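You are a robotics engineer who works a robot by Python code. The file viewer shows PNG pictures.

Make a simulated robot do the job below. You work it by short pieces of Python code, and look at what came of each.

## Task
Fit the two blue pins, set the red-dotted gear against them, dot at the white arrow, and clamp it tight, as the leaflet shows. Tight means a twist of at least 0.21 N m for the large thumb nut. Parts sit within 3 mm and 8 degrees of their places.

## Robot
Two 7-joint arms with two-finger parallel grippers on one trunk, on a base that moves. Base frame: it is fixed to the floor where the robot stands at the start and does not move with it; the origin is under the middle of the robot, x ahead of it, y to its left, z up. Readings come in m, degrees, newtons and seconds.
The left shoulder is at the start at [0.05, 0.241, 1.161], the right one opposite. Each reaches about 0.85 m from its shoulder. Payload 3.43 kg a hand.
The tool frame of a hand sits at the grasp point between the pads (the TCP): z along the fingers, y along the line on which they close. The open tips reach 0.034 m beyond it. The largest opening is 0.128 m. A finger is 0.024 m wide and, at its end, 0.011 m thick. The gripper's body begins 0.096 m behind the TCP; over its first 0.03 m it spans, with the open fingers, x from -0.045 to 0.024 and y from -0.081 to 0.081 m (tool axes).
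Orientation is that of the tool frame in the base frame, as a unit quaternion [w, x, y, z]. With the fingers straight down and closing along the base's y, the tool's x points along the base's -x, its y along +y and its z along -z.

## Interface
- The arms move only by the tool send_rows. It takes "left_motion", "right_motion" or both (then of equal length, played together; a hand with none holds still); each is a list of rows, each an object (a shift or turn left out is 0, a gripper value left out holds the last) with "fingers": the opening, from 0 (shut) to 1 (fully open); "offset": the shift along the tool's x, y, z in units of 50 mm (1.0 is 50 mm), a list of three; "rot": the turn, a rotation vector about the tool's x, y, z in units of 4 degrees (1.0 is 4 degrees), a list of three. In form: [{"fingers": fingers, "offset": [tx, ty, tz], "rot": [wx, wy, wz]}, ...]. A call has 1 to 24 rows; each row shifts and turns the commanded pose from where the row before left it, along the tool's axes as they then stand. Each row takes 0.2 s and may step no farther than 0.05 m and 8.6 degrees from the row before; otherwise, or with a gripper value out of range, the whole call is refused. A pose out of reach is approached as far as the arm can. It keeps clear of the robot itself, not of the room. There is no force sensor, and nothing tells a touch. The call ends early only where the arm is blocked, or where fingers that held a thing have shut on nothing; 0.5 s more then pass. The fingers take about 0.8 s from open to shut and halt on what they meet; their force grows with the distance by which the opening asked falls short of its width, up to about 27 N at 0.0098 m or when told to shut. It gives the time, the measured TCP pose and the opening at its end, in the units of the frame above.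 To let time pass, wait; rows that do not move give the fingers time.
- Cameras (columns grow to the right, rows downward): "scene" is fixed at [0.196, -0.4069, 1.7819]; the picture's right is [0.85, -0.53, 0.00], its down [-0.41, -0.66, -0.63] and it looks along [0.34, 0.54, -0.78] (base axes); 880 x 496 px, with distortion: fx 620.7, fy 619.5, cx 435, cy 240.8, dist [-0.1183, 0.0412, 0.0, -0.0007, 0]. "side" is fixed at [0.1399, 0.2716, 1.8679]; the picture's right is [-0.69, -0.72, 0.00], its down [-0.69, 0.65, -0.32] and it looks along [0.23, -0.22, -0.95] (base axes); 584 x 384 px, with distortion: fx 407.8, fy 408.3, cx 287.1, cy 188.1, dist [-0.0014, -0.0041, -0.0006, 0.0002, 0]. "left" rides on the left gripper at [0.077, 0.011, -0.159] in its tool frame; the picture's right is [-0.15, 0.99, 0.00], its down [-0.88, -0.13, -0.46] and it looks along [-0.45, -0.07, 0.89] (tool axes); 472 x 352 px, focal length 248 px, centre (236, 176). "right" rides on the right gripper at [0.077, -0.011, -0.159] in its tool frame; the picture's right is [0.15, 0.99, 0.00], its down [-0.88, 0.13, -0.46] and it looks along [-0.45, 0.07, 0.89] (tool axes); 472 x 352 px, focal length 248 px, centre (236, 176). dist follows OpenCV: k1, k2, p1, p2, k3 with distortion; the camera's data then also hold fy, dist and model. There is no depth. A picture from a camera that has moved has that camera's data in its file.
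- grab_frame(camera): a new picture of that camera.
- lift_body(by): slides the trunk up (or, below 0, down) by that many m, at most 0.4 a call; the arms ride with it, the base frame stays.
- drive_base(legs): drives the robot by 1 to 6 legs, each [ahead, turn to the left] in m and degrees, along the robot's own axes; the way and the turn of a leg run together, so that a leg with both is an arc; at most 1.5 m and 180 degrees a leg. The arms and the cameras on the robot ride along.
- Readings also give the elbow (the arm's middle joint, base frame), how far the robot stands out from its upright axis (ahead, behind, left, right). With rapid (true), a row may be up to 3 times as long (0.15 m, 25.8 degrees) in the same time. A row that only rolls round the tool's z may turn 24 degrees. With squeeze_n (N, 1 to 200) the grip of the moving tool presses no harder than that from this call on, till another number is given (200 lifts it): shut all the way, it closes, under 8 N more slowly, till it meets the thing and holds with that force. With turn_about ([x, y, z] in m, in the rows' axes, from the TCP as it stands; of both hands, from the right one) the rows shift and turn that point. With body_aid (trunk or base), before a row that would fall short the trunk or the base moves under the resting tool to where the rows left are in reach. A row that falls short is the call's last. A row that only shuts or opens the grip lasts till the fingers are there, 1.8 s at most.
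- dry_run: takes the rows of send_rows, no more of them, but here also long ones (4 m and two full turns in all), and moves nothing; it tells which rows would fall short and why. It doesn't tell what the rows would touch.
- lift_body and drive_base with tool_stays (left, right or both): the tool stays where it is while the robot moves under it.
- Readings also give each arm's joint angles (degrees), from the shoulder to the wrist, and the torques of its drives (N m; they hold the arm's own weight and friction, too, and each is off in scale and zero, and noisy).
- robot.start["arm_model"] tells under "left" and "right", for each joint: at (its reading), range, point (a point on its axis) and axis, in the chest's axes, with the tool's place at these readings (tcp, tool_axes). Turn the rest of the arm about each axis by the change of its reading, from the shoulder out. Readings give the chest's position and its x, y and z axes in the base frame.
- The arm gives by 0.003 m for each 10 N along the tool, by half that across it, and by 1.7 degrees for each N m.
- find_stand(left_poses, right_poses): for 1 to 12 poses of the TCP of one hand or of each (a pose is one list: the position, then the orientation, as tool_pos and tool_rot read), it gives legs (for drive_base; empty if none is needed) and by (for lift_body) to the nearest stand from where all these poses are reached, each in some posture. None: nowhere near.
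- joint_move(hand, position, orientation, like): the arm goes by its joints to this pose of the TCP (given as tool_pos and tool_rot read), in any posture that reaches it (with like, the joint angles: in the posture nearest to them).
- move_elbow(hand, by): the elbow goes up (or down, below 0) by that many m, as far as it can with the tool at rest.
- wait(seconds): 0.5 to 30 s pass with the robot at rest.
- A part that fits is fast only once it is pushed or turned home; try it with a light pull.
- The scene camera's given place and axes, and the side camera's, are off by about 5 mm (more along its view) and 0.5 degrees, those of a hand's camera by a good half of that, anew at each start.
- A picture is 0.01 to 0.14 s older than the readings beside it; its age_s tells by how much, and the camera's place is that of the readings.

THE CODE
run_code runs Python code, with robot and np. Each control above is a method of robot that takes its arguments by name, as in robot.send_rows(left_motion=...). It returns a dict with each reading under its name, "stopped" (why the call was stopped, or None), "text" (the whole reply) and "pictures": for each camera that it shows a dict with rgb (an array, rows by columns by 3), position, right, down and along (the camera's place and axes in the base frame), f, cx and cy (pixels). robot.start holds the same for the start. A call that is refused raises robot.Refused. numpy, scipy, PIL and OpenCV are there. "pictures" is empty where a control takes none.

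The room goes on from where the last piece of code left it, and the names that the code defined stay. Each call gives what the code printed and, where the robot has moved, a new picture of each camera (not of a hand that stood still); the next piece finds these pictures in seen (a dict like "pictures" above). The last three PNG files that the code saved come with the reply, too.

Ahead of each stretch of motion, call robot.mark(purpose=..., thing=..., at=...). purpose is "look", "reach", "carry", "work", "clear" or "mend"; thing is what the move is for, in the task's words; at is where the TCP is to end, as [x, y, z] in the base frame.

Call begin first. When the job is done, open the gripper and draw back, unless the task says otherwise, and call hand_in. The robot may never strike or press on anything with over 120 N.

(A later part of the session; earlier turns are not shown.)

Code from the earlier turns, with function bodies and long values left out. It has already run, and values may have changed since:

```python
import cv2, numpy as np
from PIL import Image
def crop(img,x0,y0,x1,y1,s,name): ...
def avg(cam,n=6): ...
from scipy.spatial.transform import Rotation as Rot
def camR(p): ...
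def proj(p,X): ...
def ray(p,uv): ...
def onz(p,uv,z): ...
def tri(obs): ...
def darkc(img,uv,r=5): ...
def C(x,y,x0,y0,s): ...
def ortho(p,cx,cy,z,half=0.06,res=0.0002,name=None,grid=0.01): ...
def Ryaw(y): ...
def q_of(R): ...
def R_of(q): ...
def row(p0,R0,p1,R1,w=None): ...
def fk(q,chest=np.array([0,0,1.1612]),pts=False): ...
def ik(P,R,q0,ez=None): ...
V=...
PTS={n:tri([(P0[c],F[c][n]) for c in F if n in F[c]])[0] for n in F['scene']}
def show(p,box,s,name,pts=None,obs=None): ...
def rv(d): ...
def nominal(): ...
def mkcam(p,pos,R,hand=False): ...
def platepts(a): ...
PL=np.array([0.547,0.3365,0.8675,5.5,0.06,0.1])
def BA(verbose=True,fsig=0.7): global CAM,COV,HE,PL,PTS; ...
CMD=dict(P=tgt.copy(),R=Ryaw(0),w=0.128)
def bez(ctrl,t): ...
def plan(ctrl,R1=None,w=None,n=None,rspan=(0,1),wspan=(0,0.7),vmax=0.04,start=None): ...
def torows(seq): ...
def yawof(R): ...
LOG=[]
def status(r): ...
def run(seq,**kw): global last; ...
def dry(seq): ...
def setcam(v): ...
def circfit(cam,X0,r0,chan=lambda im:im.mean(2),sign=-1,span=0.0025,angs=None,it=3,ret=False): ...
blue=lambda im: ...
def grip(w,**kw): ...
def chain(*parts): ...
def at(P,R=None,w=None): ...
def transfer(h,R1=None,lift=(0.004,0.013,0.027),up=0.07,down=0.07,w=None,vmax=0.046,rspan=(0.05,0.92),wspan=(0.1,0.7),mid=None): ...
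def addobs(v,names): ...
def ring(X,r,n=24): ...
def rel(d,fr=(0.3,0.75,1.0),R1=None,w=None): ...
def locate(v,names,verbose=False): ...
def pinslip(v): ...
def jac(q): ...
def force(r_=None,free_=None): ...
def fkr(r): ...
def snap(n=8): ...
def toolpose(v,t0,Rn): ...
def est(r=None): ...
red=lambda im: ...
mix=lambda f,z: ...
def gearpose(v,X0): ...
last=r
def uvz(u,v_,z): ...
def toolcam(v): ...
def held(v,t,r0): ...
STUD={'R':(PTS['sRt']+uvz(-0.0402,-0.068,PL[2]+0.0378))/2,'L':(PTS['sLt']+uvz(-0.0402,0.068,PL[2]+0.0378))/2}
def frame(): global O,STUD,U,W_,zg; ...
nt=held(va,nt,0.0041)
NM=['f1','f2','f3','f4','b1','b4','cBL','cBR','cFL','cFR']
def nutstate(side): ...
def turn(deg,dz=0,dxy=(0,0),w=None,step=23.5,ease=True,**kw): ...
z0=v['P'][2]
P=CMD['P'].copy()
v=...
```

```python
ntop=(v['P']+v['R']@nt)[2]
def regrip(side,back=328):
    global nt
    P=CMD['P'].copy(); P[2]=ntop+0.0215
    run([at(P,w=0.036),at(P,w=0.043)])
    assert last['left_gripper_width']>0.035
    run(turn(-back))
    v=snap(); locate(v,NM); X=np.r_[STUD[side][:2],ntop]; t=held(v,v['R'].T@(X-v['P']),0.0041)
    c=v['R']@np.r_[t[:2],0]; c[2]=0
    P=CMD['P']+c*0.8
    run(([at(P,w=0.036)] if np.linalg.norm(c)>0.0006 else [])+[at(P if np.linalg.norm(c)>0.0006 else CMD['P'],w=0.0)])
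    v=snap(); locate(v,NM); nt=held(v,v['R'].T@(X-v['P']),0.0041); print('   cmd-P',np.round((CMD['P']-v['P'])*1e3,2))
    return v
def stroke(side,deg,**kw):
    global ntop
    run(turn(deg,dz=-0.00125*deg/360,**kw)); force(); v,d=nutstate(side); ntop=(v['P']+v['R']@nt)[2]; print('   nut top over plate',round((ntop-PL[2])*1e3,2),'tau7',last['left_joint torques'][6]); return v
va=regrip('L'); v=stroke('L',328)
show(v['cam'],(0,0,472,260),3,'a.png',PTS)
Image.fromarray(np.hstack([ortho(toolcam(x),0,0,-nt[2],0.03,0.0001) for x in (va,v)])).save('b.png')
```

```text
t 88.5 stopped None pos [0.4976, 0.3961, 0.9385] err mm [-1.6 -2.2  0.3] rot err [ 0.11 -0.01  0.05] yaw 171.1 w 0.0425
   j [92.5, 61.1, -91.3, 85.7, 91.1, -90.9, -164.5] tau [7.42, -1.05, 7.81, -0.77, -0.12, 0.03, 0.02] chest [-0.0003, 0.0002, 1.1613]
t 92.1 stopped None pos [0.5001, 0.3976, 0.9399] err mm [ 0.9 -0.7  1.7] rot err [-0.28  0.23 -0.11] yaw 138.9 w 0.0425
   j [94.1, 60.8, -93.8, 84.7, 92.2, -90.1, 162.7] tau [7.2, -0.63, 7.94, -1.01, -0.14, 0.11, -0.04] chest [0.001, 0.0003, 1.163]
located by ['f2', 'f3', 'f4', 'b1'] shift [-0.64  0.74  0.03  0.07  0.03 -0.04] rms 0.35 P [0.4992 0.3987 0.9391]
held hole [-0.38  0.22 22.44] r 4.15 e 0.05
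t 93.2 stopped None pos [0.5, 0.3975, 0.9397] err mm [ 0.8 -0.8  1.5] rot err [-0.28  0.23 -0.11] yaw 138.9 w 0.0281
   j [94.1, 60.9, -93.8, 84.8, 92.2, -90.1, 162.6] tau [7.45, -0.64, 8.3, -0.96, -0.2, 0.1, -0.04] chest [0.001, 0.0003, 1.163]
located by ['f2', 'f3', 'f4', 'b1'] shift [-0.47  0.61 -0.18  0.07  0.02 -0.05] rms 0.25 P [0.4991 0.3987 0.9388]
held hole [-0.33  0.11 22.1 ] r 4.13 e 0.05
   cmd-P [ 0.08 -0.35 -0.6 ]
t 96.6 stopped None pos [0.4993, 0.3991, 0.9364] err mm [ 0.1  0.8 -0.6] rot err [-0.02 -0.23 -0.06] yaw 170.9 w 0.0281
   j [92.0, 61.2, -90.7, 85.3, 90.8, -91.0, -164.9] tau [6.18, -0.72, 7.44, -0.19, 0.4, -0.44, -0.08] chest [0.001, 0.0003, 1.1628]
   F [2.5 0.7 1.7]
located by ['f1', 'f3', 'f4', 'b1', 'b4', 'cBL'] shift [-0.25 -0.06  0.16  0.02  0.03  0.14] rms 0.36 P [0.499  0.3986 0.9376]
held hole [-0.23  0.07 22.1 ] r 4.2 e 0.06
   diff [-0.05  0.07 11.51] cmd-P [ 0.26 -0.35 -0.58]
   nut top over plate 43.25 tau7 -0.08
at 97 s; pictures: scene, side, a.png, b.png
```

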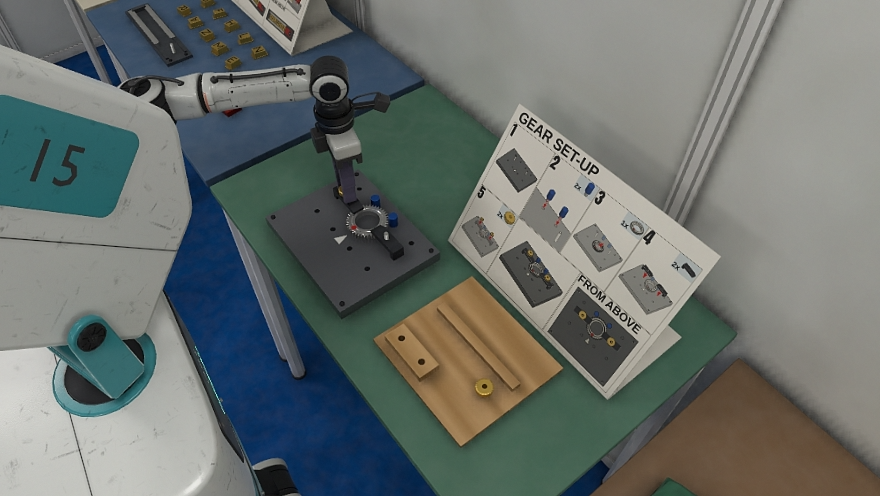

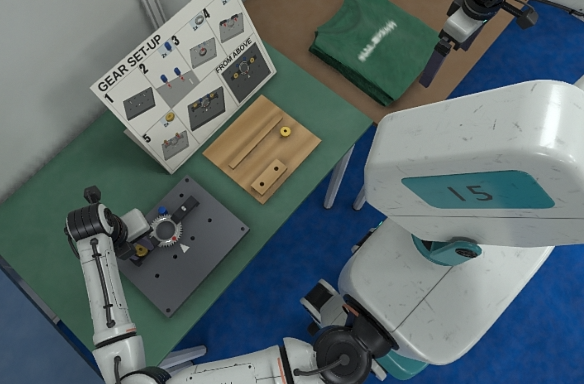

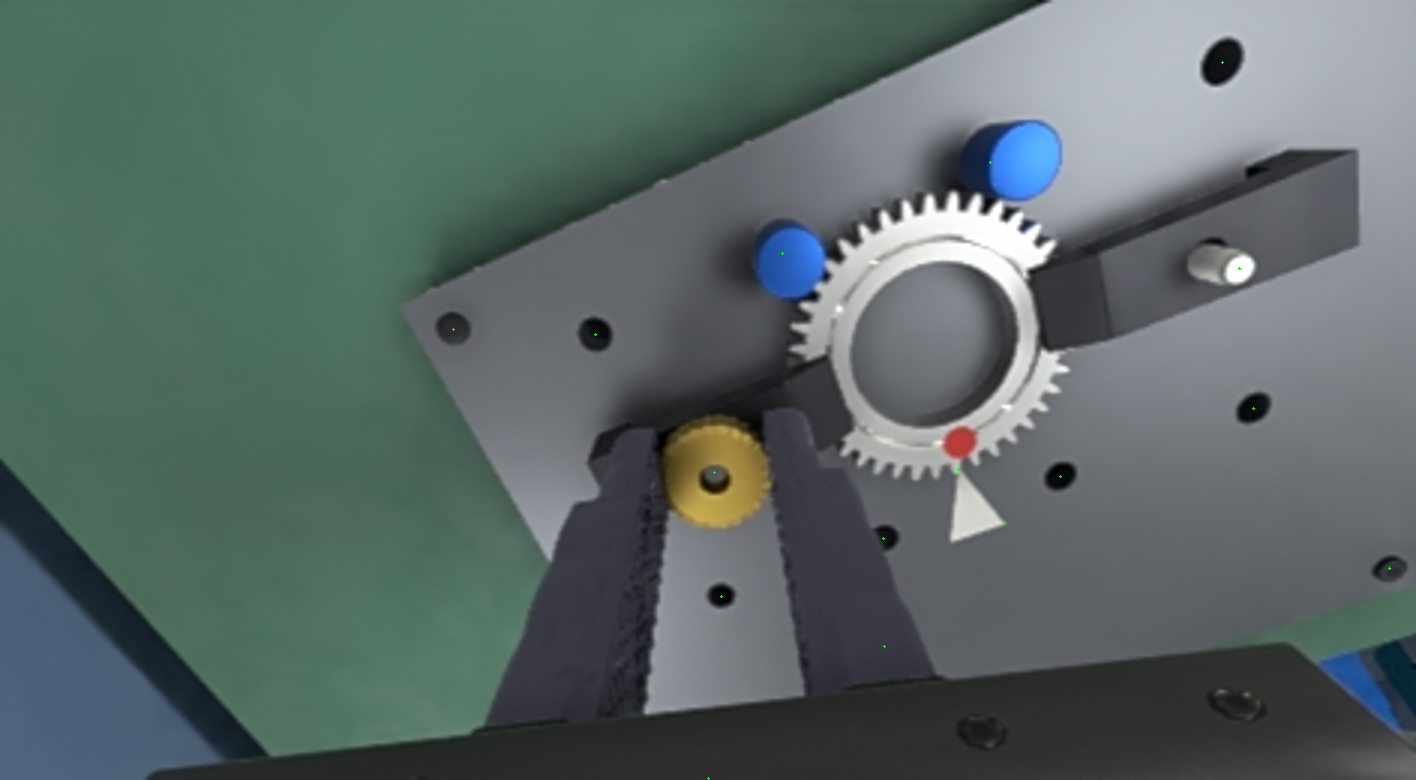

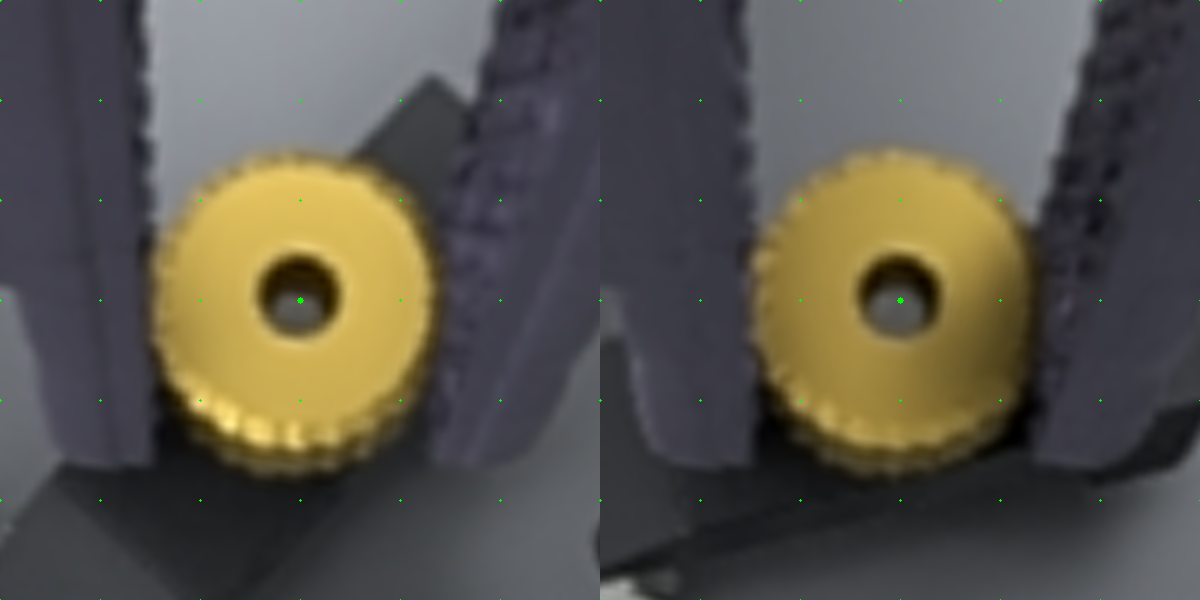

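```python
T0=np.mean([r_['left_joint torques'][6] for r_,c in LOG[:45]]); print('zero',T0,np.std([r_['left_joint torques'][6] for r_,c in LOG[:45]]))
tq=lambda: -(last['left_joint torques'][6]-T0)
va=regrip('L'); v=stroke('L',190)
if tq()<0.13: v=stroke('L',138)
show(v['cam'],(0,0,472,260),3,'a.png',PTS)
Image.fromarray(np.hstack([ortho(toolcam(x),0,0,-nt[2],0.03,0.0001) for x in (va,v)])).save('b.png')
```

```text
zero -0.022 0.02933333333333333
t 97.9 stopped None pos [0.4979, 0.3985, 0.9364] err mm [-1.3  0.2 -0.6] rot err [-0.12 -0.11 -0.29] yaw 170.7 w 0.0431
   j [91.8, 61.4, -90.6, 85.6, 90.8, -90.8, -164.9] tau [7.62, 0.11, 8.2, -0.71, -0.1, 0.03, -0.01] chest [0.0009, 0.0002, 1.1628]
t 101.5 stopped None pos [0.4979, 0.3989, 0.9364] err mm [-1.3  0.6 -0.6] rot err [0.04 0.11 0.14] yaw 139.1 w 0.0431
   j [93.2, 61.1, -92.7, 85.2, 91.6, -90.3, 163.2] tau [7.32, -0.96, 7.89, -0.57, -0.13, 0.11, 0.01] chest [-0.0013, -0.001, 1.1625]
located by ['f2', 'f3', 'f4', 'b1', 'cBL'] shift [ 0.09  0.82  0.09  0.05 -0.01 -0.07] rms 0.27 P [0.4976 0.3989 0.9367]
held hole [ 1.06 -0.47 21.19] r 4.22 e 0.07
t 102.4 stopped None pos [0.4998, 0.3998, 0.9367] err mm [-0.3  1.8 -0.3] rot err [-0.03  0.25 -0.37] yaw 138.6 w 0.0284
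   j [93.1, 60.8, -92.6, 84.8, 91.6, -90.4, 162.7] tau [7.44, -0.2, 8.41, -0.64, -0.08, 0.05, -0.03] chest [-0.0013, -0.001, 1.1625]
located by ['f2', 'f3', 'f4', 'b1', 'cBL'] shift [ 0.12  0.55 -0.08  0.05 -0.02 -0.03] rms 0.3 P [0.499  0.3986 0.9364]
held hole [-0.3   0.07 20.88] r 4.12 e 0.05
   cmd-P [ 1.06 -0.54  0.63]
t 104.6 stopped None pos [0.4979, 0.3984, 0.9369] err mm [-2.2  0.4  0.5] rot err [ 0.26  0.   -0.29] yaw -51.3 w 0.0284
   j [92.6, 60.9, -91.8, 85.1, 91.0, -90.8, -27.0] tau [8.85, -2.52, 10.8, -0.65, -0.16, 0.92, -0.07] chest [0.0007, 0.0002, 1.1603]
   F [-3.   1.1 -2.7]
located by ['f1', 'f2', 'f3', 'b1', 'cBL'] shift [-0.37  0.27 -0.02 -0.04  0.07  0.19] rms 0.75 P [0.4986 0.3987 0.9359]
held hole [-0.06  0.09 20.88] r 4.31 e 0.09
   diff [-1.500e-01  1.000e-02  1.202e+01] cmd-P [ 1.48 -0.63  0.47]
   nut top over plate 42.74 tau7 -0.07
t 106.3 stopped None pos [0.4984, 0.3981, 0.9365] err mm [-1.7  0.1  0.6] rot err [ 0.24  0.1  -0.06] yaw 170.9 w 0.0284
   j [90.8, 61.1, -89.9, 85.4, 90.1, -90.9, -164.8] tau [8.1, -1.11, 10.01, -0.41, 0.36, 0.09, -0.05] chest [0.0004, 0.0003, 1.1648]
   F [ 0.6  1.3 -2.9]
located by ['f1', 'f3', 'f4', 'b1', 'b4', 'cBL'] shift [ 0.4   0.35 -0.51  0.07 -0.04  0.01] rms 0.18 P [0.499  0.3985 0.9355]
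held hole [-1.000e-02  8.000e-02  2.088e+01] r 4.27 e 0.07
   diff [ 1.000e-02 -1.000e-02  1.237e+01] cmd-P [ 1.13 -0.49  0.35]
   nut top over plate 42.38 tau7 -0.05
at 106 s; pictures: scene, side, a.png, b.png
```

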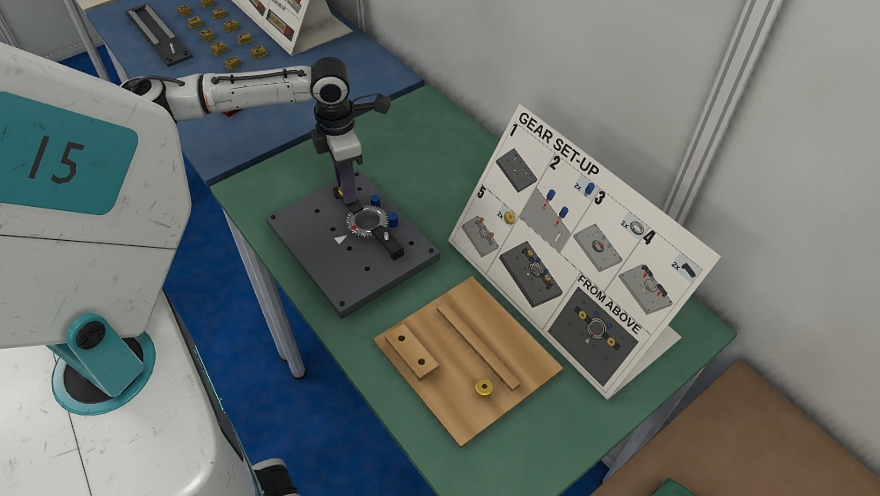

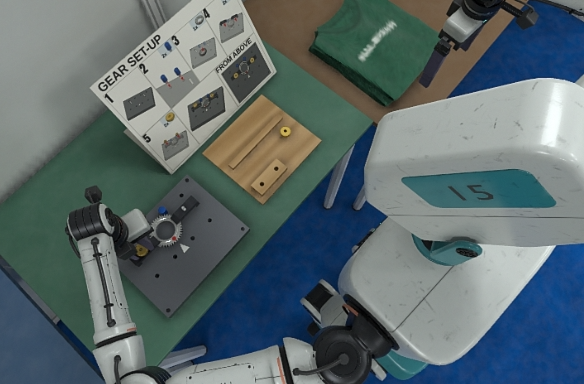

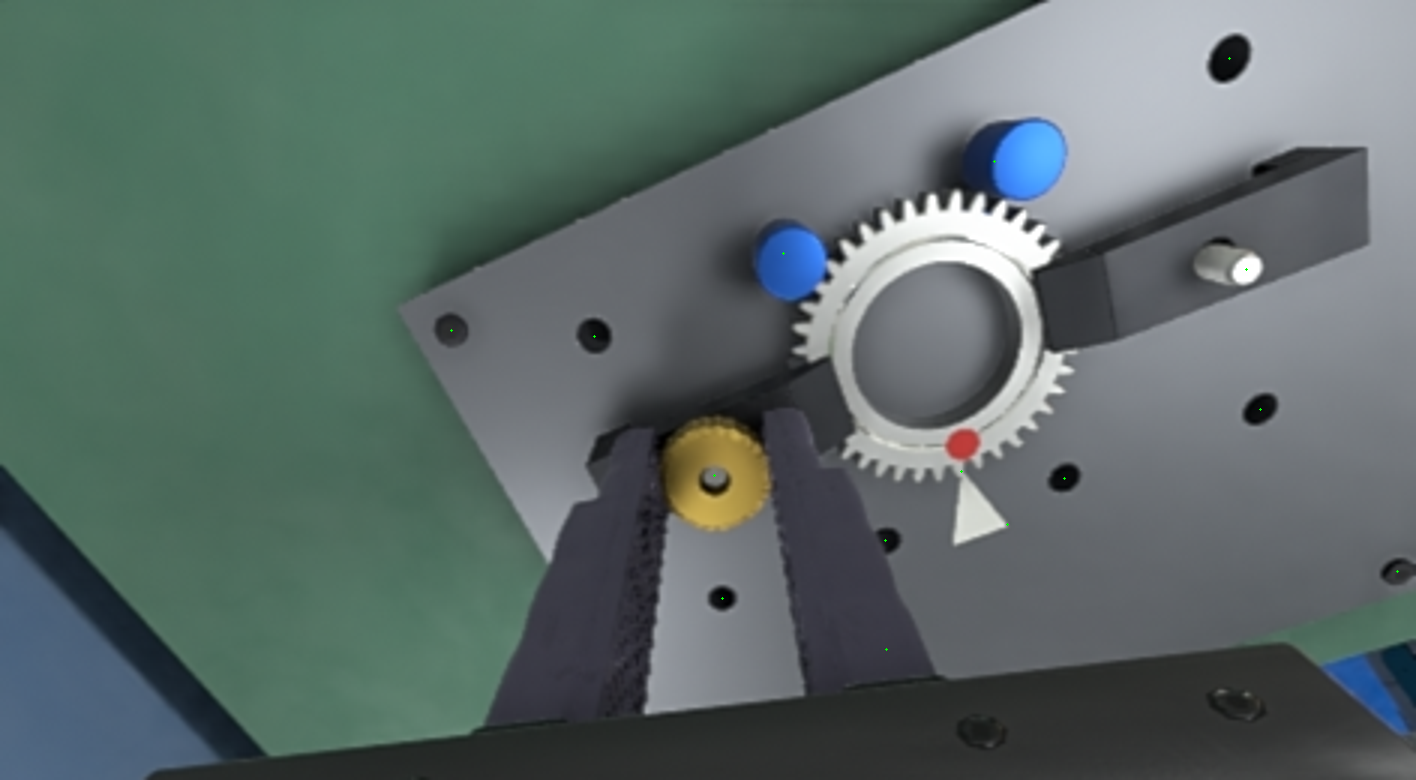

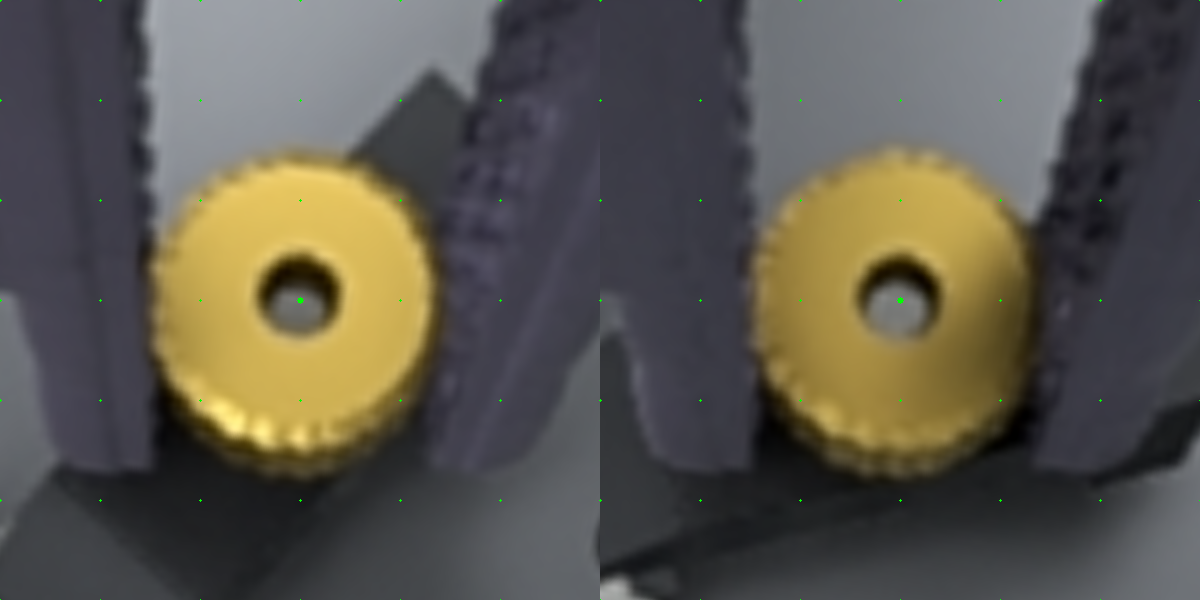

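```python
BIAS={'L':np.array([0.0006,-0.0004])}
def regrip(side,back=328):
    global nt
    P=np.r_[STUD[side][:2]+BIAS[side],ntop+0.0215]
    run([at(P,w=0.036),at(P,w=0.043)])
    assert last['left_gripper_width']>0.035
    run(turn(-back))
    v=snap(); locate(v,NM); X=np.r_[STUD[side][:2],ntop]; t=v['R'].T@(X-v['P']); print('   nut in tool',np.round(t*1e3,2))
    c=v['R']@np.r_[t[0],0,0]; c[2]=0
    P=CMD['P']+c*0.6
    run([at(P,w=0.036),at(P,w=0.0)] if abs(t[0])>0.0015 else [at(CMD['P'],w=0.0)])
    v=snap(); locate(v,NM); nt=v['R'].T@(X-v['P']); print('   nut in tool',np.round(nt*1e3,2),'cmd-P',np.round((CMD['P']-v['P'])*1e3,2))
    return v
va=regrip('L'); done=0
while done<320:
    v=stroke('L',65.5,ease=False); done+=65.5; print('DONE',done,'torque',round(tq(),2))
    if tq()>0.14: break
show(v['cam'],(0,0,472,260),3,'a.png',PTS)
Image.fromarray(np.hstack([ortho(toolcam(x),0,0,-nt[2],0.03,0.0001) for x in (va,v)])).save('b.png')
```

```text
t 107.4 stopped None pos [0.4989, 0.3977, 0.9379] err mm [-0.4 -0.6  1.7] rot err [-0.02 -0.23 -0.06] yaw 170.9 w 0.0433
   j [90.9, 61.2, -89.8, 85.5, 90.2, -91.0, -164.8] tau [7.6, -0.11, 8.16, -0.51, -0.09, 0.04, -0.03] chest [0.0001, -0.0, 1.1648]
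t 110.8 stopped None pos [0.4993, 0.3974, 0.9365] err mm [ 0.  -0.9  0.3] rot err [-0.11  0.04 -0.11] yaw 138.9 w 0.0433
   j [95.0, 61.0, -95.1, 85.2, 92.6, -89.6, 163.0] tau [6.95, -1.7, 8.37, -0.85, -0.03, -0.05, -0.04] chest [-0.0005, -0.0004, 1.1607]
located by ['f2', 'f3', 'f4', 'b1'] shift [-0.28  0.9  -0.29  0.08  0.   -0.06] rms 0.35 P [0.4981 0.3981 0.936 ]
   nut in tool [ 0.03 -0.82 21.32]
t 111.8 stopped None pos [0.499, 0.3994, 0.9366] err mm [-0.3  1.1  0.4] rot err [0.04 0.11 0.04] yaw 139.0 w 0.0282
   j [95.0, 61.0, -95.0, 85.2, 92.4, -89.5, 163.2] tau [7.29, -1.78, 7.79, -0.35, 0.38, -0.21, -0.03] chest [-0.0003, -0.0001, 1.1607]
located by ['f2', 'f3', 'f4', 'b1'] shift [-0.14  0.42 -0.46  0.08 -0.02 -0.04] rms 0.44 P [0.4988 0.3987 0.9359]
   nut in tool [1.000e-02 1.400e-01 2.129e+01] cmd-P [ 0.5  -0.45  0.21]
t 112.8 stopped None pos [0.4989, 0.3993, 0.9364] err mm [-0.4  1.   0.5] rot err [ 0.16 -0.02 -0.01] yaw 73.5 w 0.0282
   j [93.1, 61.1, -92.7, 85.3, 91.3, -90.1, 97.7] tau [7.26, -0.81, 8.2, -0.49, 0.05, -0.05, -0.04] chest [0.0004, 0.0008, 1.1622]
   F [0.7 0.1 0.4]
located by ['f1', 'f2'] shift [-0.35 -0.45 -0.12 -0.03  0.01  0.03] rms 0.35 P [0.499  0.3987 0.9358]
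held hole [ 0.08  0.09 21.29] r 4.27 e 0.07
   diff [-0.22 -0.11 12.52] cmd-P [ 0.25 -0.39  0.14]
   nut top over plate 42.23 tau7 -0.04
DONE 65.5 torque 0.02
t 113.9 stopped None pos [0.4988, 0.3994, 0.9362] err mm [-0.5  1.1  0.5] rot err [ 0.    0.   -0.32] yaw 7.7 w 0.0283
   j [93.9, 61.2, -93.7, 85.3, 91.9, -89.8, 31.7] tau [7.34, -1.13, 8.65, -0.75, -0.29, 0.05, -0.05] chest [-0.0015, -0.0003, 1.1611]
   F [-0.2 -0.7  0.1]
located by ['f1', 'f2', 'f3', 'f4', 'b4'] shift [ 0.67 -0.04 -0.1  -0.01 -0.08 -0.03] rms 0.48 P [0.4987 0.3987 0.9353]
held hole [2.000e-02 1.100e-01 2.129e+01] r 4.24 e 0.06
   diff [-0.16 -0.11 12.99] cmd-P [ 0.52 -0.41  0.38]
   nut top over plate 41.76 tau7 -0.05
DONE 131.0 torque 0.03
t 114.9 stopped None pos [0.4985, 0.3987, 0.9348] err mm [-0.8  0.4 -0.7] rot err [-0.06 -0.1  -0.14] yaw -57.6 w 0.0284
   j [92.4, 61.2, -91.7, 85.3, 91.2, -90.5, -33.7] tau [6.96, -1.24, 8.17, 0.23, 0.35, -0.03, -0.05] chest [-0.0013, -0.0001, 1.1616]
   F [1.1 1.3 0.7]
located by ['f1', 'f2', 'f3', 'b1', 'cBL', 'cFL'] shift [ 0.86  0.28  0.3  -0.02 -0.05  0.01] rms 0.6 P [0.4986 0.3985 0.935 ]
held hole [ 0.36  0.19 21.29] r 4.37 e 0.09
   diff [-0.08  0.15 13.34] cmd-P [ 0.69 -0.25  0.51]
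   nut top over plate 41.41 tau7 -0.05
DONE 196.5 torque 0.03
t 115.8 stopped None pos [0.4986, 0.3987, 0.9345] err mm [-0.7  0.4 -0.7] rot err [ 0.16 -0.05 -0.28] yaw -123.3 w 0.0284
   j [91.8, 61.2, -90.9, 85.4, 90.7, -90.7, -99.1] tau [6.4, -0.25, 7.07, 0.32, 0.41, -0.41, -0.09] chest [-0.0005, 0.0013, 1.1614]
   F [2.5 0.8 1.9]
located by ['f1', 'f2', 'b1', 'b4', 'cBL'] shift [ 0.14 -0.59  0.29 -0.04  0.03  0.15] rms 0.62 P [0.4985 0.3986 0.9349]
held hole [ 0.11  0.11 21.29] r 4.19 e 0.14
   diff [-0.04  0.09 13.39] cmd-P [ 0.71 -0.33  0.33]
   nut top over plate 41.36 tau7 -0.09
DONE 262.0 torque 0.07
t 116.9 stopped None pos [0.4986, 0.3986, 0.9343] err mm [-0.7  0.3 -0.7] rot err [ 0.22 -0.13 -0.33] yaw 171.2 w 0.0283
   j [92.5, 61.2, -92.0, 85.5, 91.0, -90.1, -164.6] tau [6.86, -1.23, 8.25, 0.15, 0.49, -0.1, -0.08] chest [-0.0004, 0.0015, 1.1618]
   F [1.5 1.6 0.5]
located by ['f1', 'f3', 'f4', 'b1', 'b4', 'cBL'] shift [ 0.23 -0.22  0.33 -0.06  0.01 -0.02] rms 0.37 P [0.4984 0.3987 0.9345]
held hole [ 0.41  0.15 21.29] r 4.4 e 0.07
   diff [ 0.11  0.03 13.81] cmd-P [ 0.83 -0.47  0.51]
   nut top over plate 40.95 tau7 -0.08
DONE 327.5 torque 0.06
at 117 s; pictures: scene, side, a.png, b.png
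```

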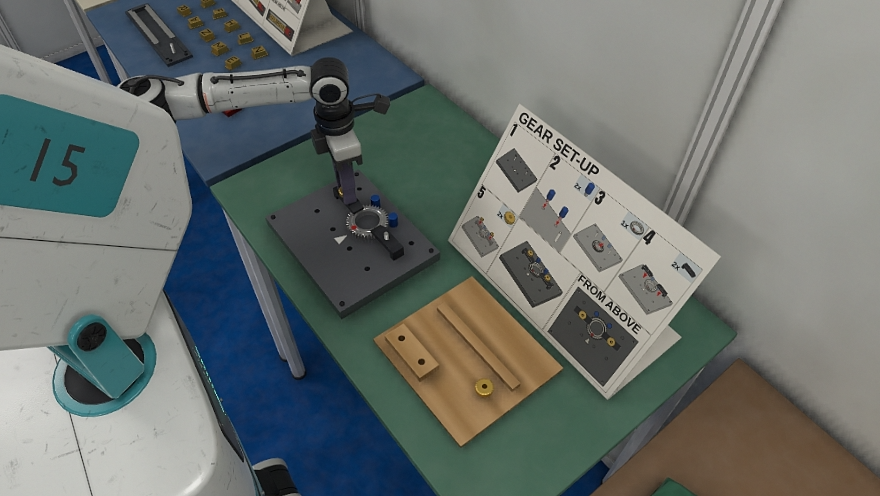

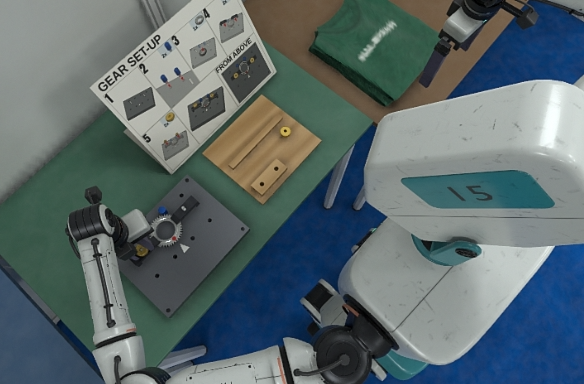

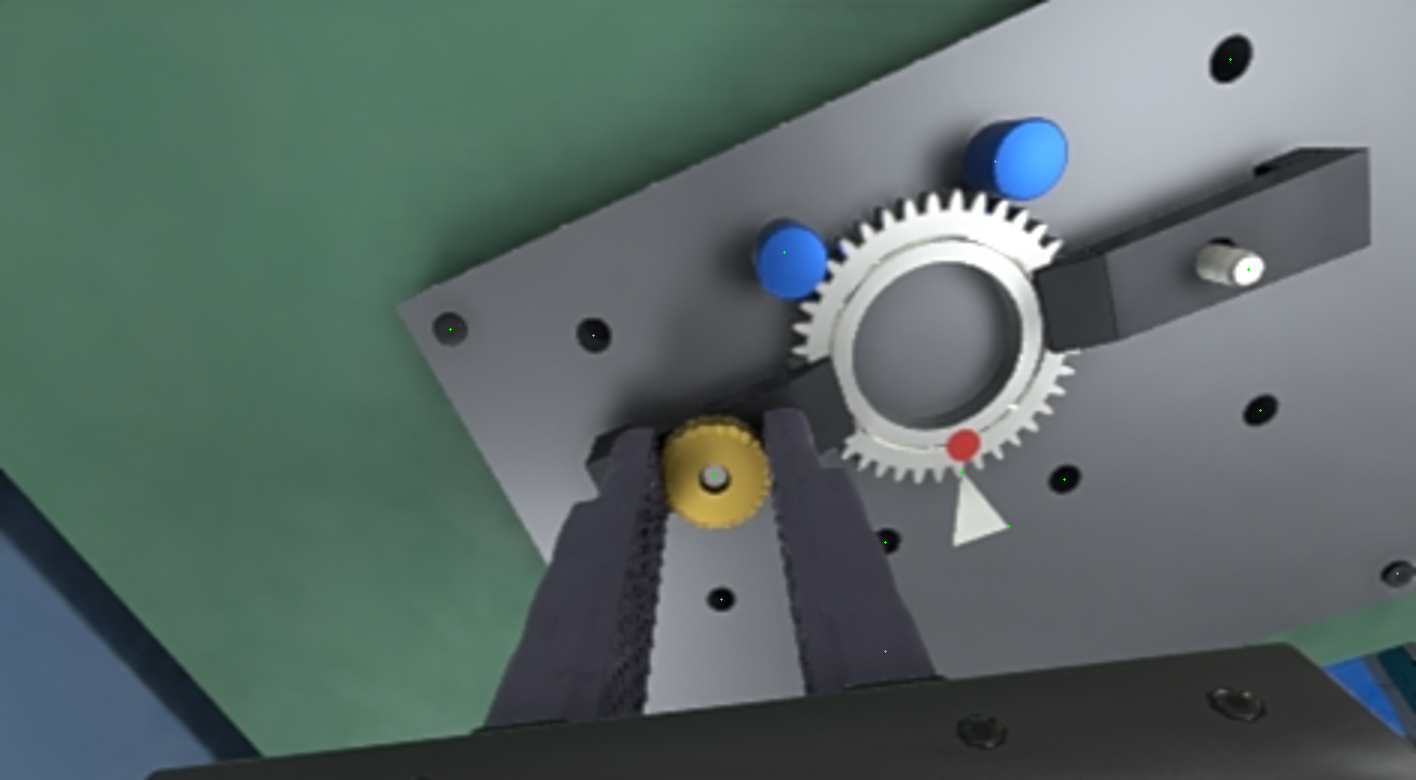

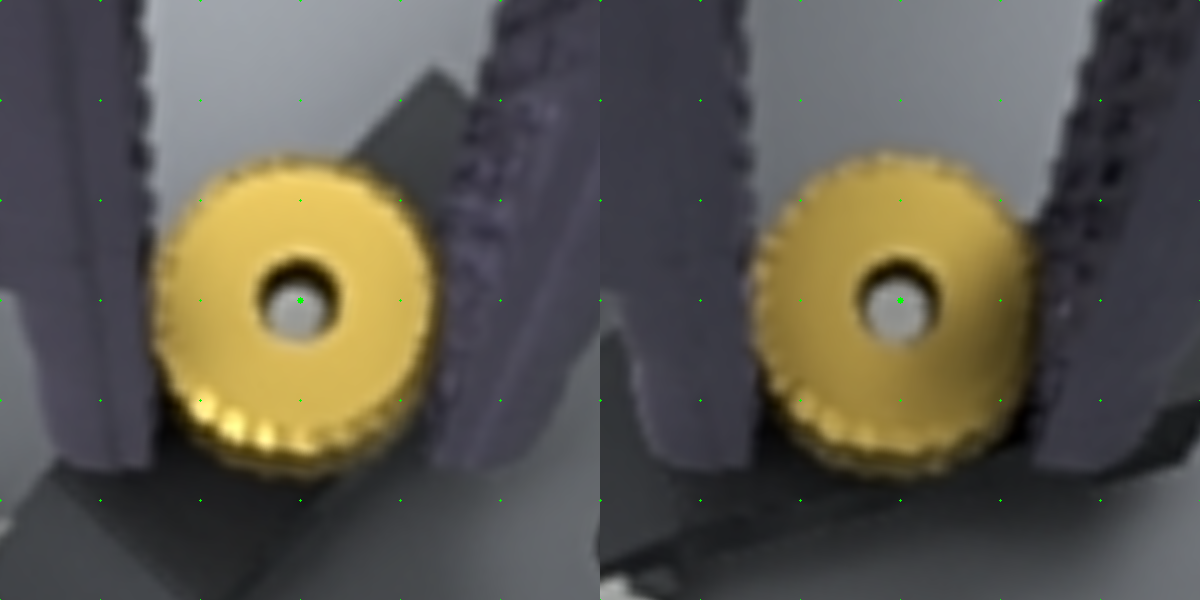

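```python
va=regrip('L'); done=0
for dg in (70,47,47,47,47,47):
    v=stroke('L',dg,ease=False); done+=dg; print('DONE',done,'torque',round(tq(),2))
    if tq()>0.12: break
show(v['cam'],(0,0,472,260),3,'a.png',PTS)
Image.fromarray(np.hstack([ortho(toolcam(x),0,0,-nt[2],0.03,0.0001) for x in (va,v)])).save('b.png')
```

```text
t 118.0 stopped None pos [0.4995, 0.3988, 0.9347] err mm [ 0.2  0.5 -0. ] rot err [-0.12 -0.11 -0.1 ] yaw 171.4 w 0.0432
   j [92.5, 61.2, -92.0, 85.5, 91.1, -90.1, -164.4] tau [7.62, -1.09, 8.14, -0.56, -0.1, 0.06, 0.0] chest [-0.0006, 0.0013, 1.1619]
t 121.4 stopped None pos [0.499, 0.3984, 0.9345] err mm [-0.3  0.1 -0.2] rot err [-0.18  0.19 -0.36] yaw 139.1 w 0.0432
   j [94.3, 60.9, -94.6, 84.8, 92.4, -89.5, 163.2] tau [7.0, -1.36, 8.77, -0.83, -0.12, -0.06, 0.0] chest [-0.0006, 0.0013, 1.1616]
located by ['f1', 'f2', 'f3', 'f4', 'b1'] shift [-0.03 -0.04 -0.29  0.02 -0.01 -0.05] rms 0.44 P [0.4986 0.3991 0.9338]
   nut in tool [ 0.4   0.2  20.56]
t 122.3 stopped None pos [0.499, 0.3983, 0.9345] err mm [-0.3  0.  -0.2] rot err [-0.24  0.33 -0.21] yaw 139.3 w 0.0285
   j [94.2, 60.9, -94.6, 84.8, 92.4, -89.5, 163.2] tau [7.57, -1.21, 8.28, -0.98, -0.12, -0.03, -0.02] chest [-0.0006, 0.0013, 1.1616]
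located by ['f2', 'f3', 'f4', 'b1'] shift [ 0.26 -0.04 -0.03  0.01 -0.02  0.02] rms 0.23 P [0.4987 0.399  0.9338]
   nut in tool [ 0.28  0.16 20.55] cmd-P [ 0.6  -0.76  0.95]
t 124.0 stopped None pos [0.4989, 0.3984, 0.9343] err mm [-0.4  0.1 -0.2] rot err [ 0.    0.   -0.28] yaw 69.2 w 0.0283
   j [93.2, 61.1, -92.9, 85.3, 91.5, -90.0, 93.4] tau [9.17, 0.03, 10.11, -0.99, -0.16, -0.15, 0.0] chest [0.0005, 0.0008, 1.161]
   F [ 0.7 -0.9 -4.9]
located by ['f1', 'f2', 'cFL'] shift [-0.06  0.32 -0.14  0.01 -0.02 -0.01] rms 0.46 P [0.499  0.3988 0.9341]
held hole [ 0.44  0.13 20.55] r 4.34 e 0.09
   diff [-0.11  0.03 13.46] cmd-P [ 0.27 -0.55  0.36]
   nut top over plate 41.29 tau7 0.0
DONE 70 torque -0.02
t 124.8 stopped None pos [0.4989, 0.3983, 0.9342] err mm [-0.4  0.  -0.1] rot err [ 0.04 -0.22 -0.01] yaw 22.5 w 0.0283
   j [93.3, 61.3, -93.2, 85.6, 91.5, -89.6, 46.6] tau [7.94, -0.6, 9.18, -0.18, 0.2, -0.52, -0.09] chest [0.0002, 0.0007, 1.1615]
   F [ 2.5  0.  -3. ]
located by ['f1', 'f2', 'f3', 'f4', 'b1', 'b4'] shift [ 0.51  0.11  0.19 -0.01 -0.06 -0.05] rms 0.63 P [0.4989 0.3987 0.9336]
held hole [ 0.36  0.1  20.55] r 4.26 e 0.06
   diff [-0.12 -0.11 13.96] cmd-P [ 0.35 -0.45  0.7 ]
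   nut top over plate 40.8 tau7 -0.09
DONE 117 torque 0.07
t 125.6 stopped None pos [0.4993, 0.3992, 0.9355] err mm [0.  0.9 1.3] rot err [-0.16 -0.2   0.37] yaw -24.1 w 0.0293
   j [92.2, 61.5, -91.9, 85.5, 91.2, -89.8, -0.1] tau [8.39, -0.18, 9.3, -0.41, -0.38, -0.16, -0.23] chest [0.0006, -0.0007, 1.1626]
   F [ 0.5 -1.3 -2.7]
located by ['f1', 'f2', 'f3', 'f4'] shift [-0.6  -0.05 -0.21  0.01  0.03 -0.06] rms 0.56 P [0.4983 0.3988 0.934 ]
held hole [-0.19  0.15 20.55] r 4.34 e 0.06
   diff [ 0.43 -0.26 13.54] cmd-P [ 0.98 -0.55  0.11]
   nut top over plate 41.22 tau7 -0.23
DONE 164 torque 0.21
at 126 s; pictures: scene, left, side, a.png, b.png
```

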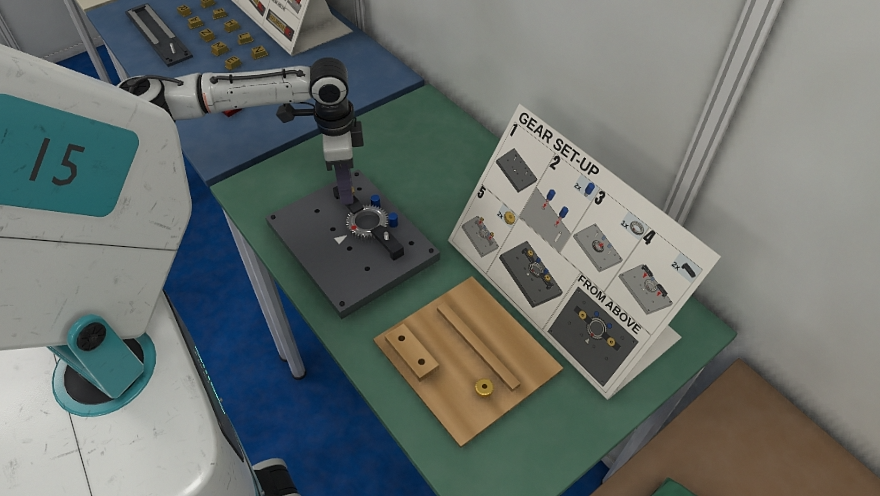

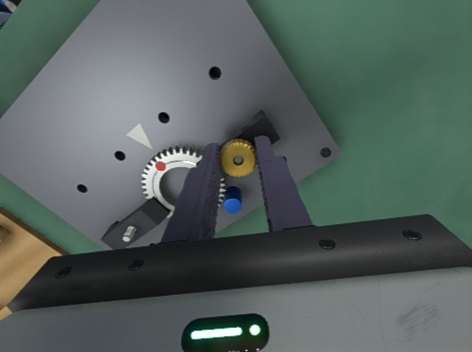

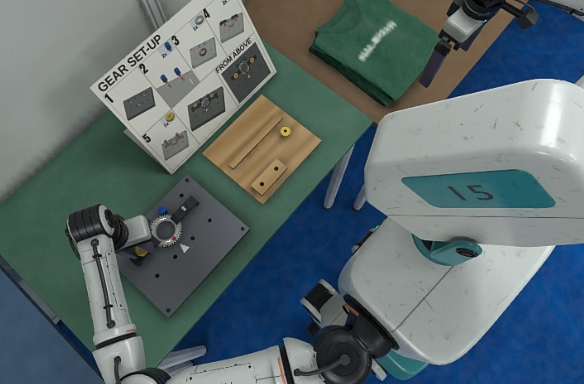

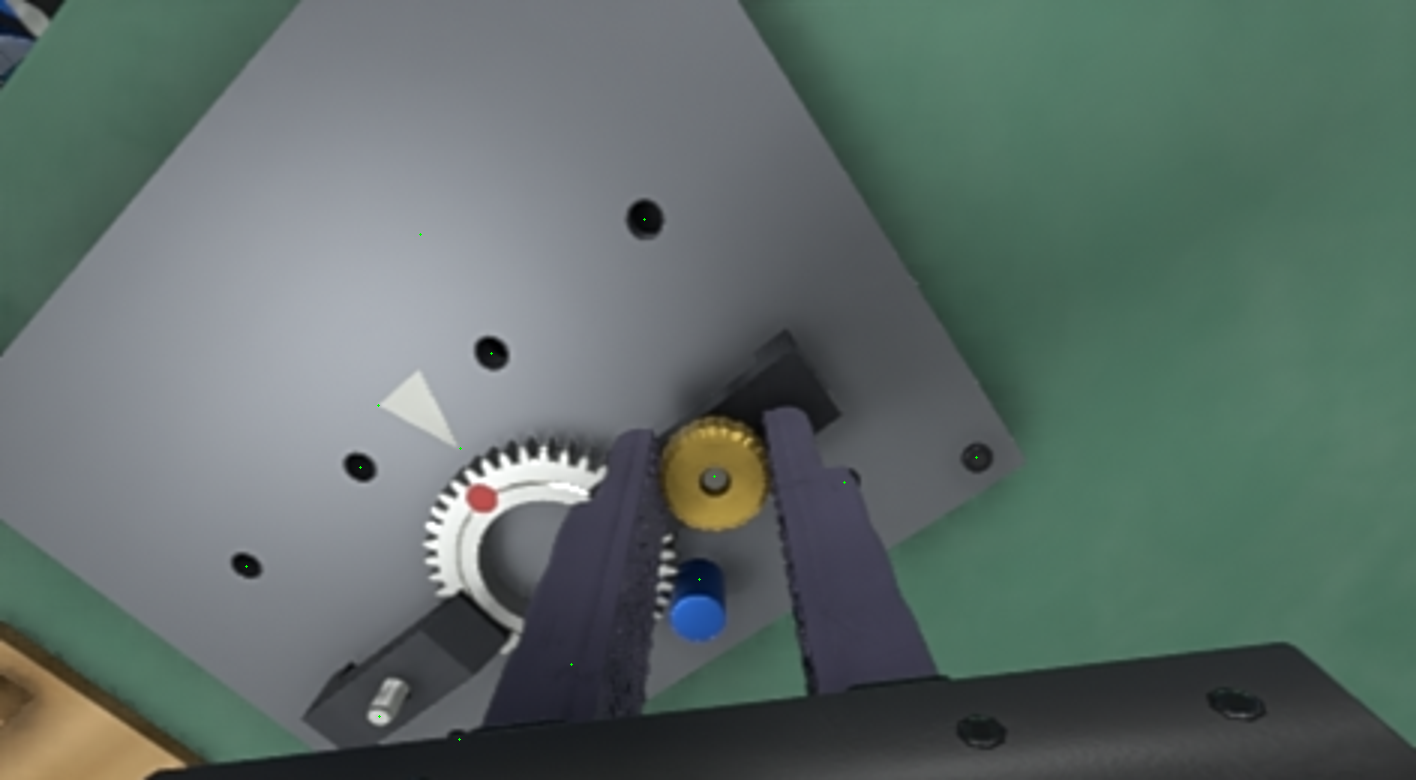

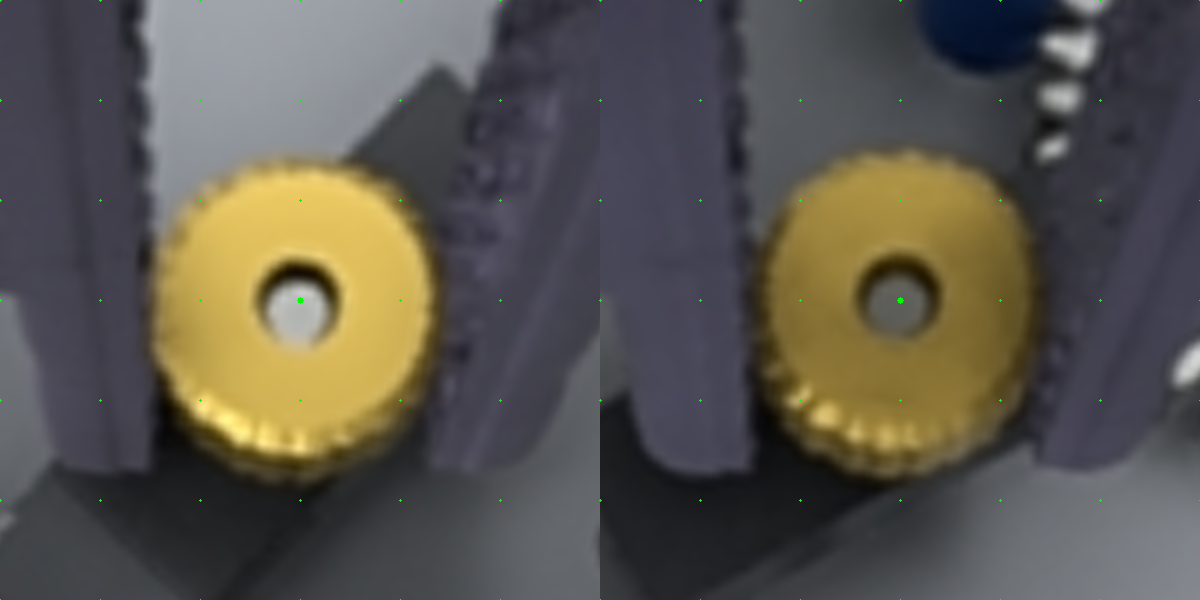

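```python
res=[]
for k in range(5):
    run(turn(7,ease=False)); v=snap(4); setcam(v); res.append((round(tq(),2),last['left_gripper_width']))
print(res)
Image.fromarray(np.vstack([np.hstack([ortho(toolcam(x),0,0,-nt[2],0.02,0.0001,grid=0) for x in V[-6:][3*j:3*j+3]]) for j in range(2)])).save('b.png')
```

```text
t 126.2 stopped None pos [0.4997, 0.3991, 0.9358] err mm [0.4 0.8 1.6] rot err [-0.08  0.14  0.4 ] yaw -31.1 w 0.0293
   j [92.0, 61.1, -91.5, 85.1, 91.1, -90.4, -7.1] tau [7.99, 0.36, 9.32, -0.52, -0.22, -0.11, -0.14] chest [0.0007, -0.0008, 1.1625]
t 126.8 stopped None pos [0.4996, 0.3992, 0.9359] err mm [0.3 0.9 1.7] rot err [-0.18  0.18  0.07] yaw -38.4 w 0.0285
   j [91.7, 61.1, -91.1, 85.1, 90.9, -90.5, -14.5] tau [7.56, -0.33, 8.42, -0.38, -0.14, -0.03, -0.1] chest [0.0005, -0.0008, 1.1626]
t 128.0 stopped None pos [0.4999, 0.3989, 0.9339] err mm [ 0.6  0.6 -0.3] rot err [-0.11  0.04  0.22] yaw -45.3 w 0.0284
   j [95.0, 60.9, -95.1, 85.0, 92.6, -89.5, -21.4] tau [7.78, -0.83, 8.45, -0.23, -0.27, 0.36, -0.13] chest [-0.0013, -0.0011, 1.1597]
t 128.8 stopped None pos [0.5001, 0.3986, 0.9338] err mm [ 0.8  0.3 -0.4] rot err [0.   0.   0.45] yaw -52.1 w 0.0288
   j [94.7, 60.9, -94.7, 85.0, 92.4, -89.7, -28.1] tau [7.56, -0.51, 8.29, -0.62, -0.19, -0.06, -0.3] chest [-0.0012, -0.0012, 1.1596]
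t 129.3 stopped None pos [0.4999, 0.3987, 0.9338] err mm [ 0.6  0.4 -0.4] rot err [0.   0.   0.17] yaw -59.3 w 0.0291
   j [94.4, 60.9, -94.2, 85.0, 92.2, -89.8, -35.3] tau [7.13, -1.04, 8.65, -0.74, -0.25, 0.0, -0.18] chest [-0.0012, -0.0011, 1.1596]
[(np.float64(0.12), 0.0293), (np.float64(0.08), 0.0285), (np.float64(0.11), 0.0284), (np.float64(0.28), 0.0288), (np.float64(0.16), 0.0291)]
at 129 s; pictures: scene, left, side, b.png
```

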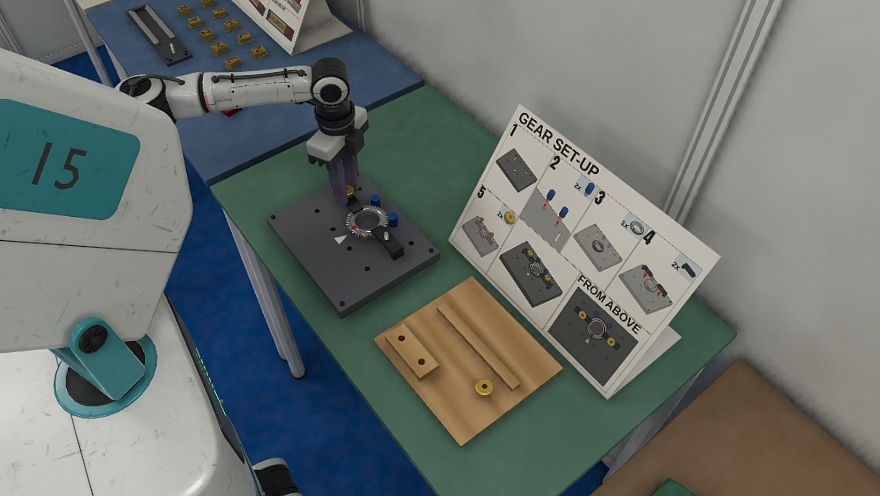

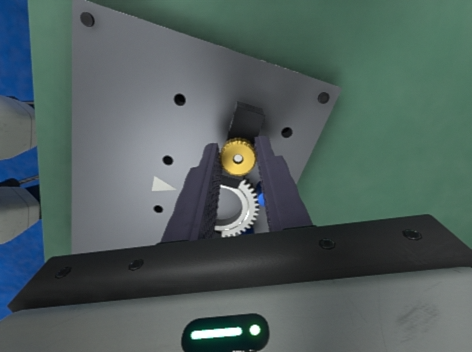

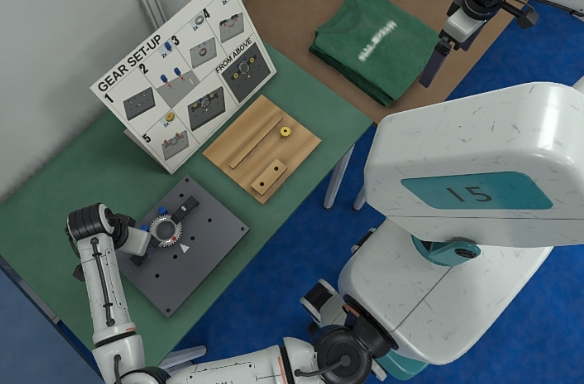

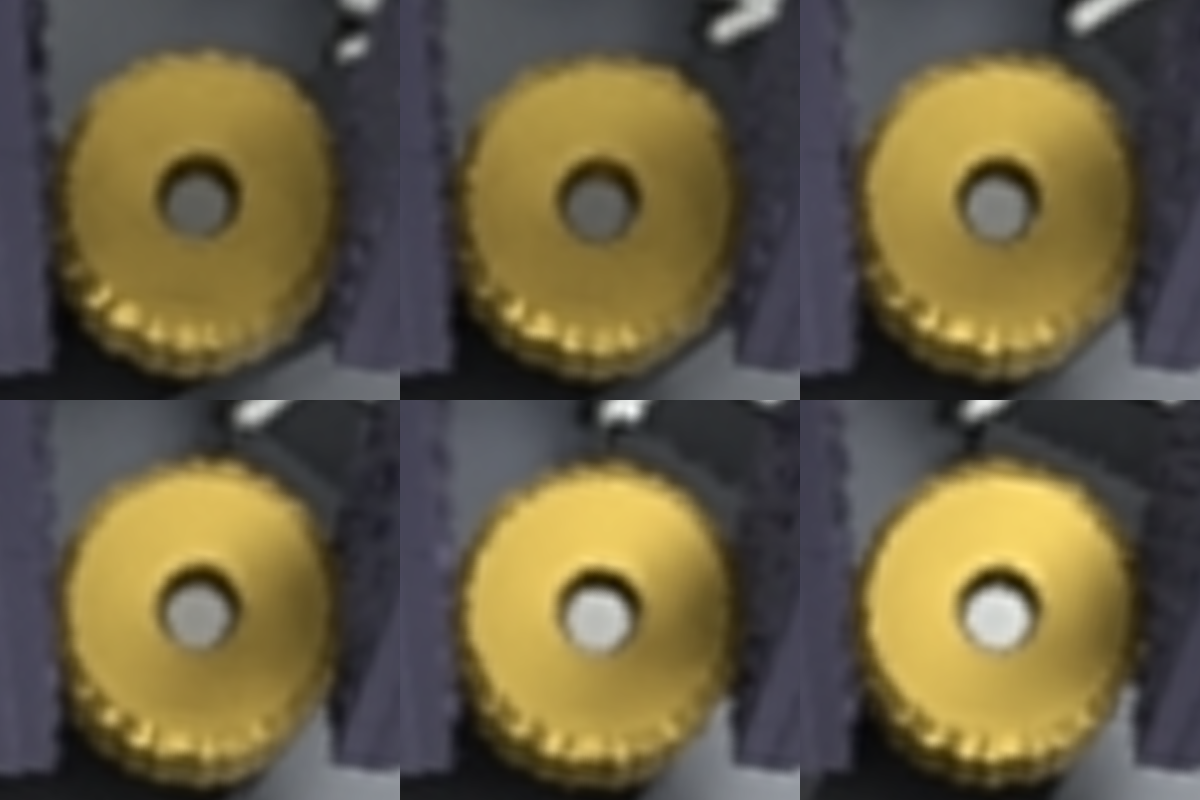

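```python
P=CMD['P'].copy()
robot.mark(purpose='clear',thing='first thumb nut',at=[float(P[0]),float(P[1]),0.96])
grip(0.044)
assert last['left_gripper_width']>0.036
vL=snap(); locate(vL,NM)
g=PTS['nut2']+[0,0,0.044]
seq=transfer(g,Ryaw(40),lift=(0.008,0.024),up=0.05,down=0.08)
print([np.round(s['P'],3).tolist()+[round(yawof(s['R']))] for s in seq])
if dry(seq):
    robot.mark(purpose='reach',thing='second thumb nut',at=(PTS['nut2']+[0,0,0.022]).tolist()); run(seq)
    v=snap(); locate(v,['nut2'])
    show(v['cam'],(0,0,472,260),3,'a.png',PTS); print(np.round(v['R'].T@(PTS['nut2']-v['P'])*1e3,2))
    sd_=dict(CAM['side'],rgb=avg('side',4)['rgb'])
    Image.fromarray(np.hstack([ortho(c,0.5,0.37,PL[2]+0.024,0.08,0.00022) for c in (vL['cam'],sd_)])).save('b.png')
```

```text
t 129.8 stopped None pos [0.4999, 0.3987, 0.9338] err mm [ 0.6  0.4 -0.4] rot err [-0.1   0.06  0.07] yaw -59.4 w 0.044
   j [94.4, 60.9, -94.2, 85.0, 92.2, -89.9, -35.4] tau [7.58, -0.9, 8.05, -0.7, -0.07, 0.02, -0.05] chest [-0.0012, -0.0011, 1.1597]
located by ['f1', 'f2', 'b1', 'cBL', 'cFL'] shift [ 0.15  0.59 -0.55  0.03 -0.03  0.03] rms 0.66 P [0.4989 0.3981 0.9342]
[[0.499, 0.398, 0.942, -59], [0.499, 0.398, 0.958, -59], [0.499, 0.388, 0.97, -59], [0.499, 0.365, 0.978, -56], [0.499, 0.332, 0.983, -48], [0.499, 0.297, 0.987, -40], [0.5, 0.262, 0.988, -32], [0.5, 0.227, 0.988, -24], [0.5, 0.191, 0.988, -16], [0.5, 0.156, 0.986, -8], [0.5, 0.121, 0.984, 0], [0.5, 0.086, 0.98, 8], [0.5, 0.051, 0.975, 16], [0.5, 0.016, 0.968, 25], [0.5, -0.018, 0.959, 33], [0.5, -0.047, 0.947, 40], [0.5, -0.065, 0.933, 40], [0.5, -0.071, 0.922, 40], [0.5, -0.072, 0.918, 40]]
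19 rows: every row is in reach
t 134.1 stopped None pos [0.4994, -0.0711, 0.9172] err mm [-0.9  0.4 -0.3] rot err [-0.07 -0.15 -0.23] yaw 39.8 w 0.044
   j [93.0, -5.2, -96.4, 60.7, 95.8, -85.6, 105.3] tau [9.49, 0.21, 7.21, -0.85, -0.11, 0.09, 0.01] chest [0.0005, 0.0004, 1.1604]
located by ['nut2'] shift [-0.24  0.14 -0.05  0.01  0.01 -0.  ] rms 0.58 P [ 0.4991 -0.0708  0.9173]
[-0.39 -1.25 43.76]
at 134 s; pictures: scene, left, side, a.png, b.png
```

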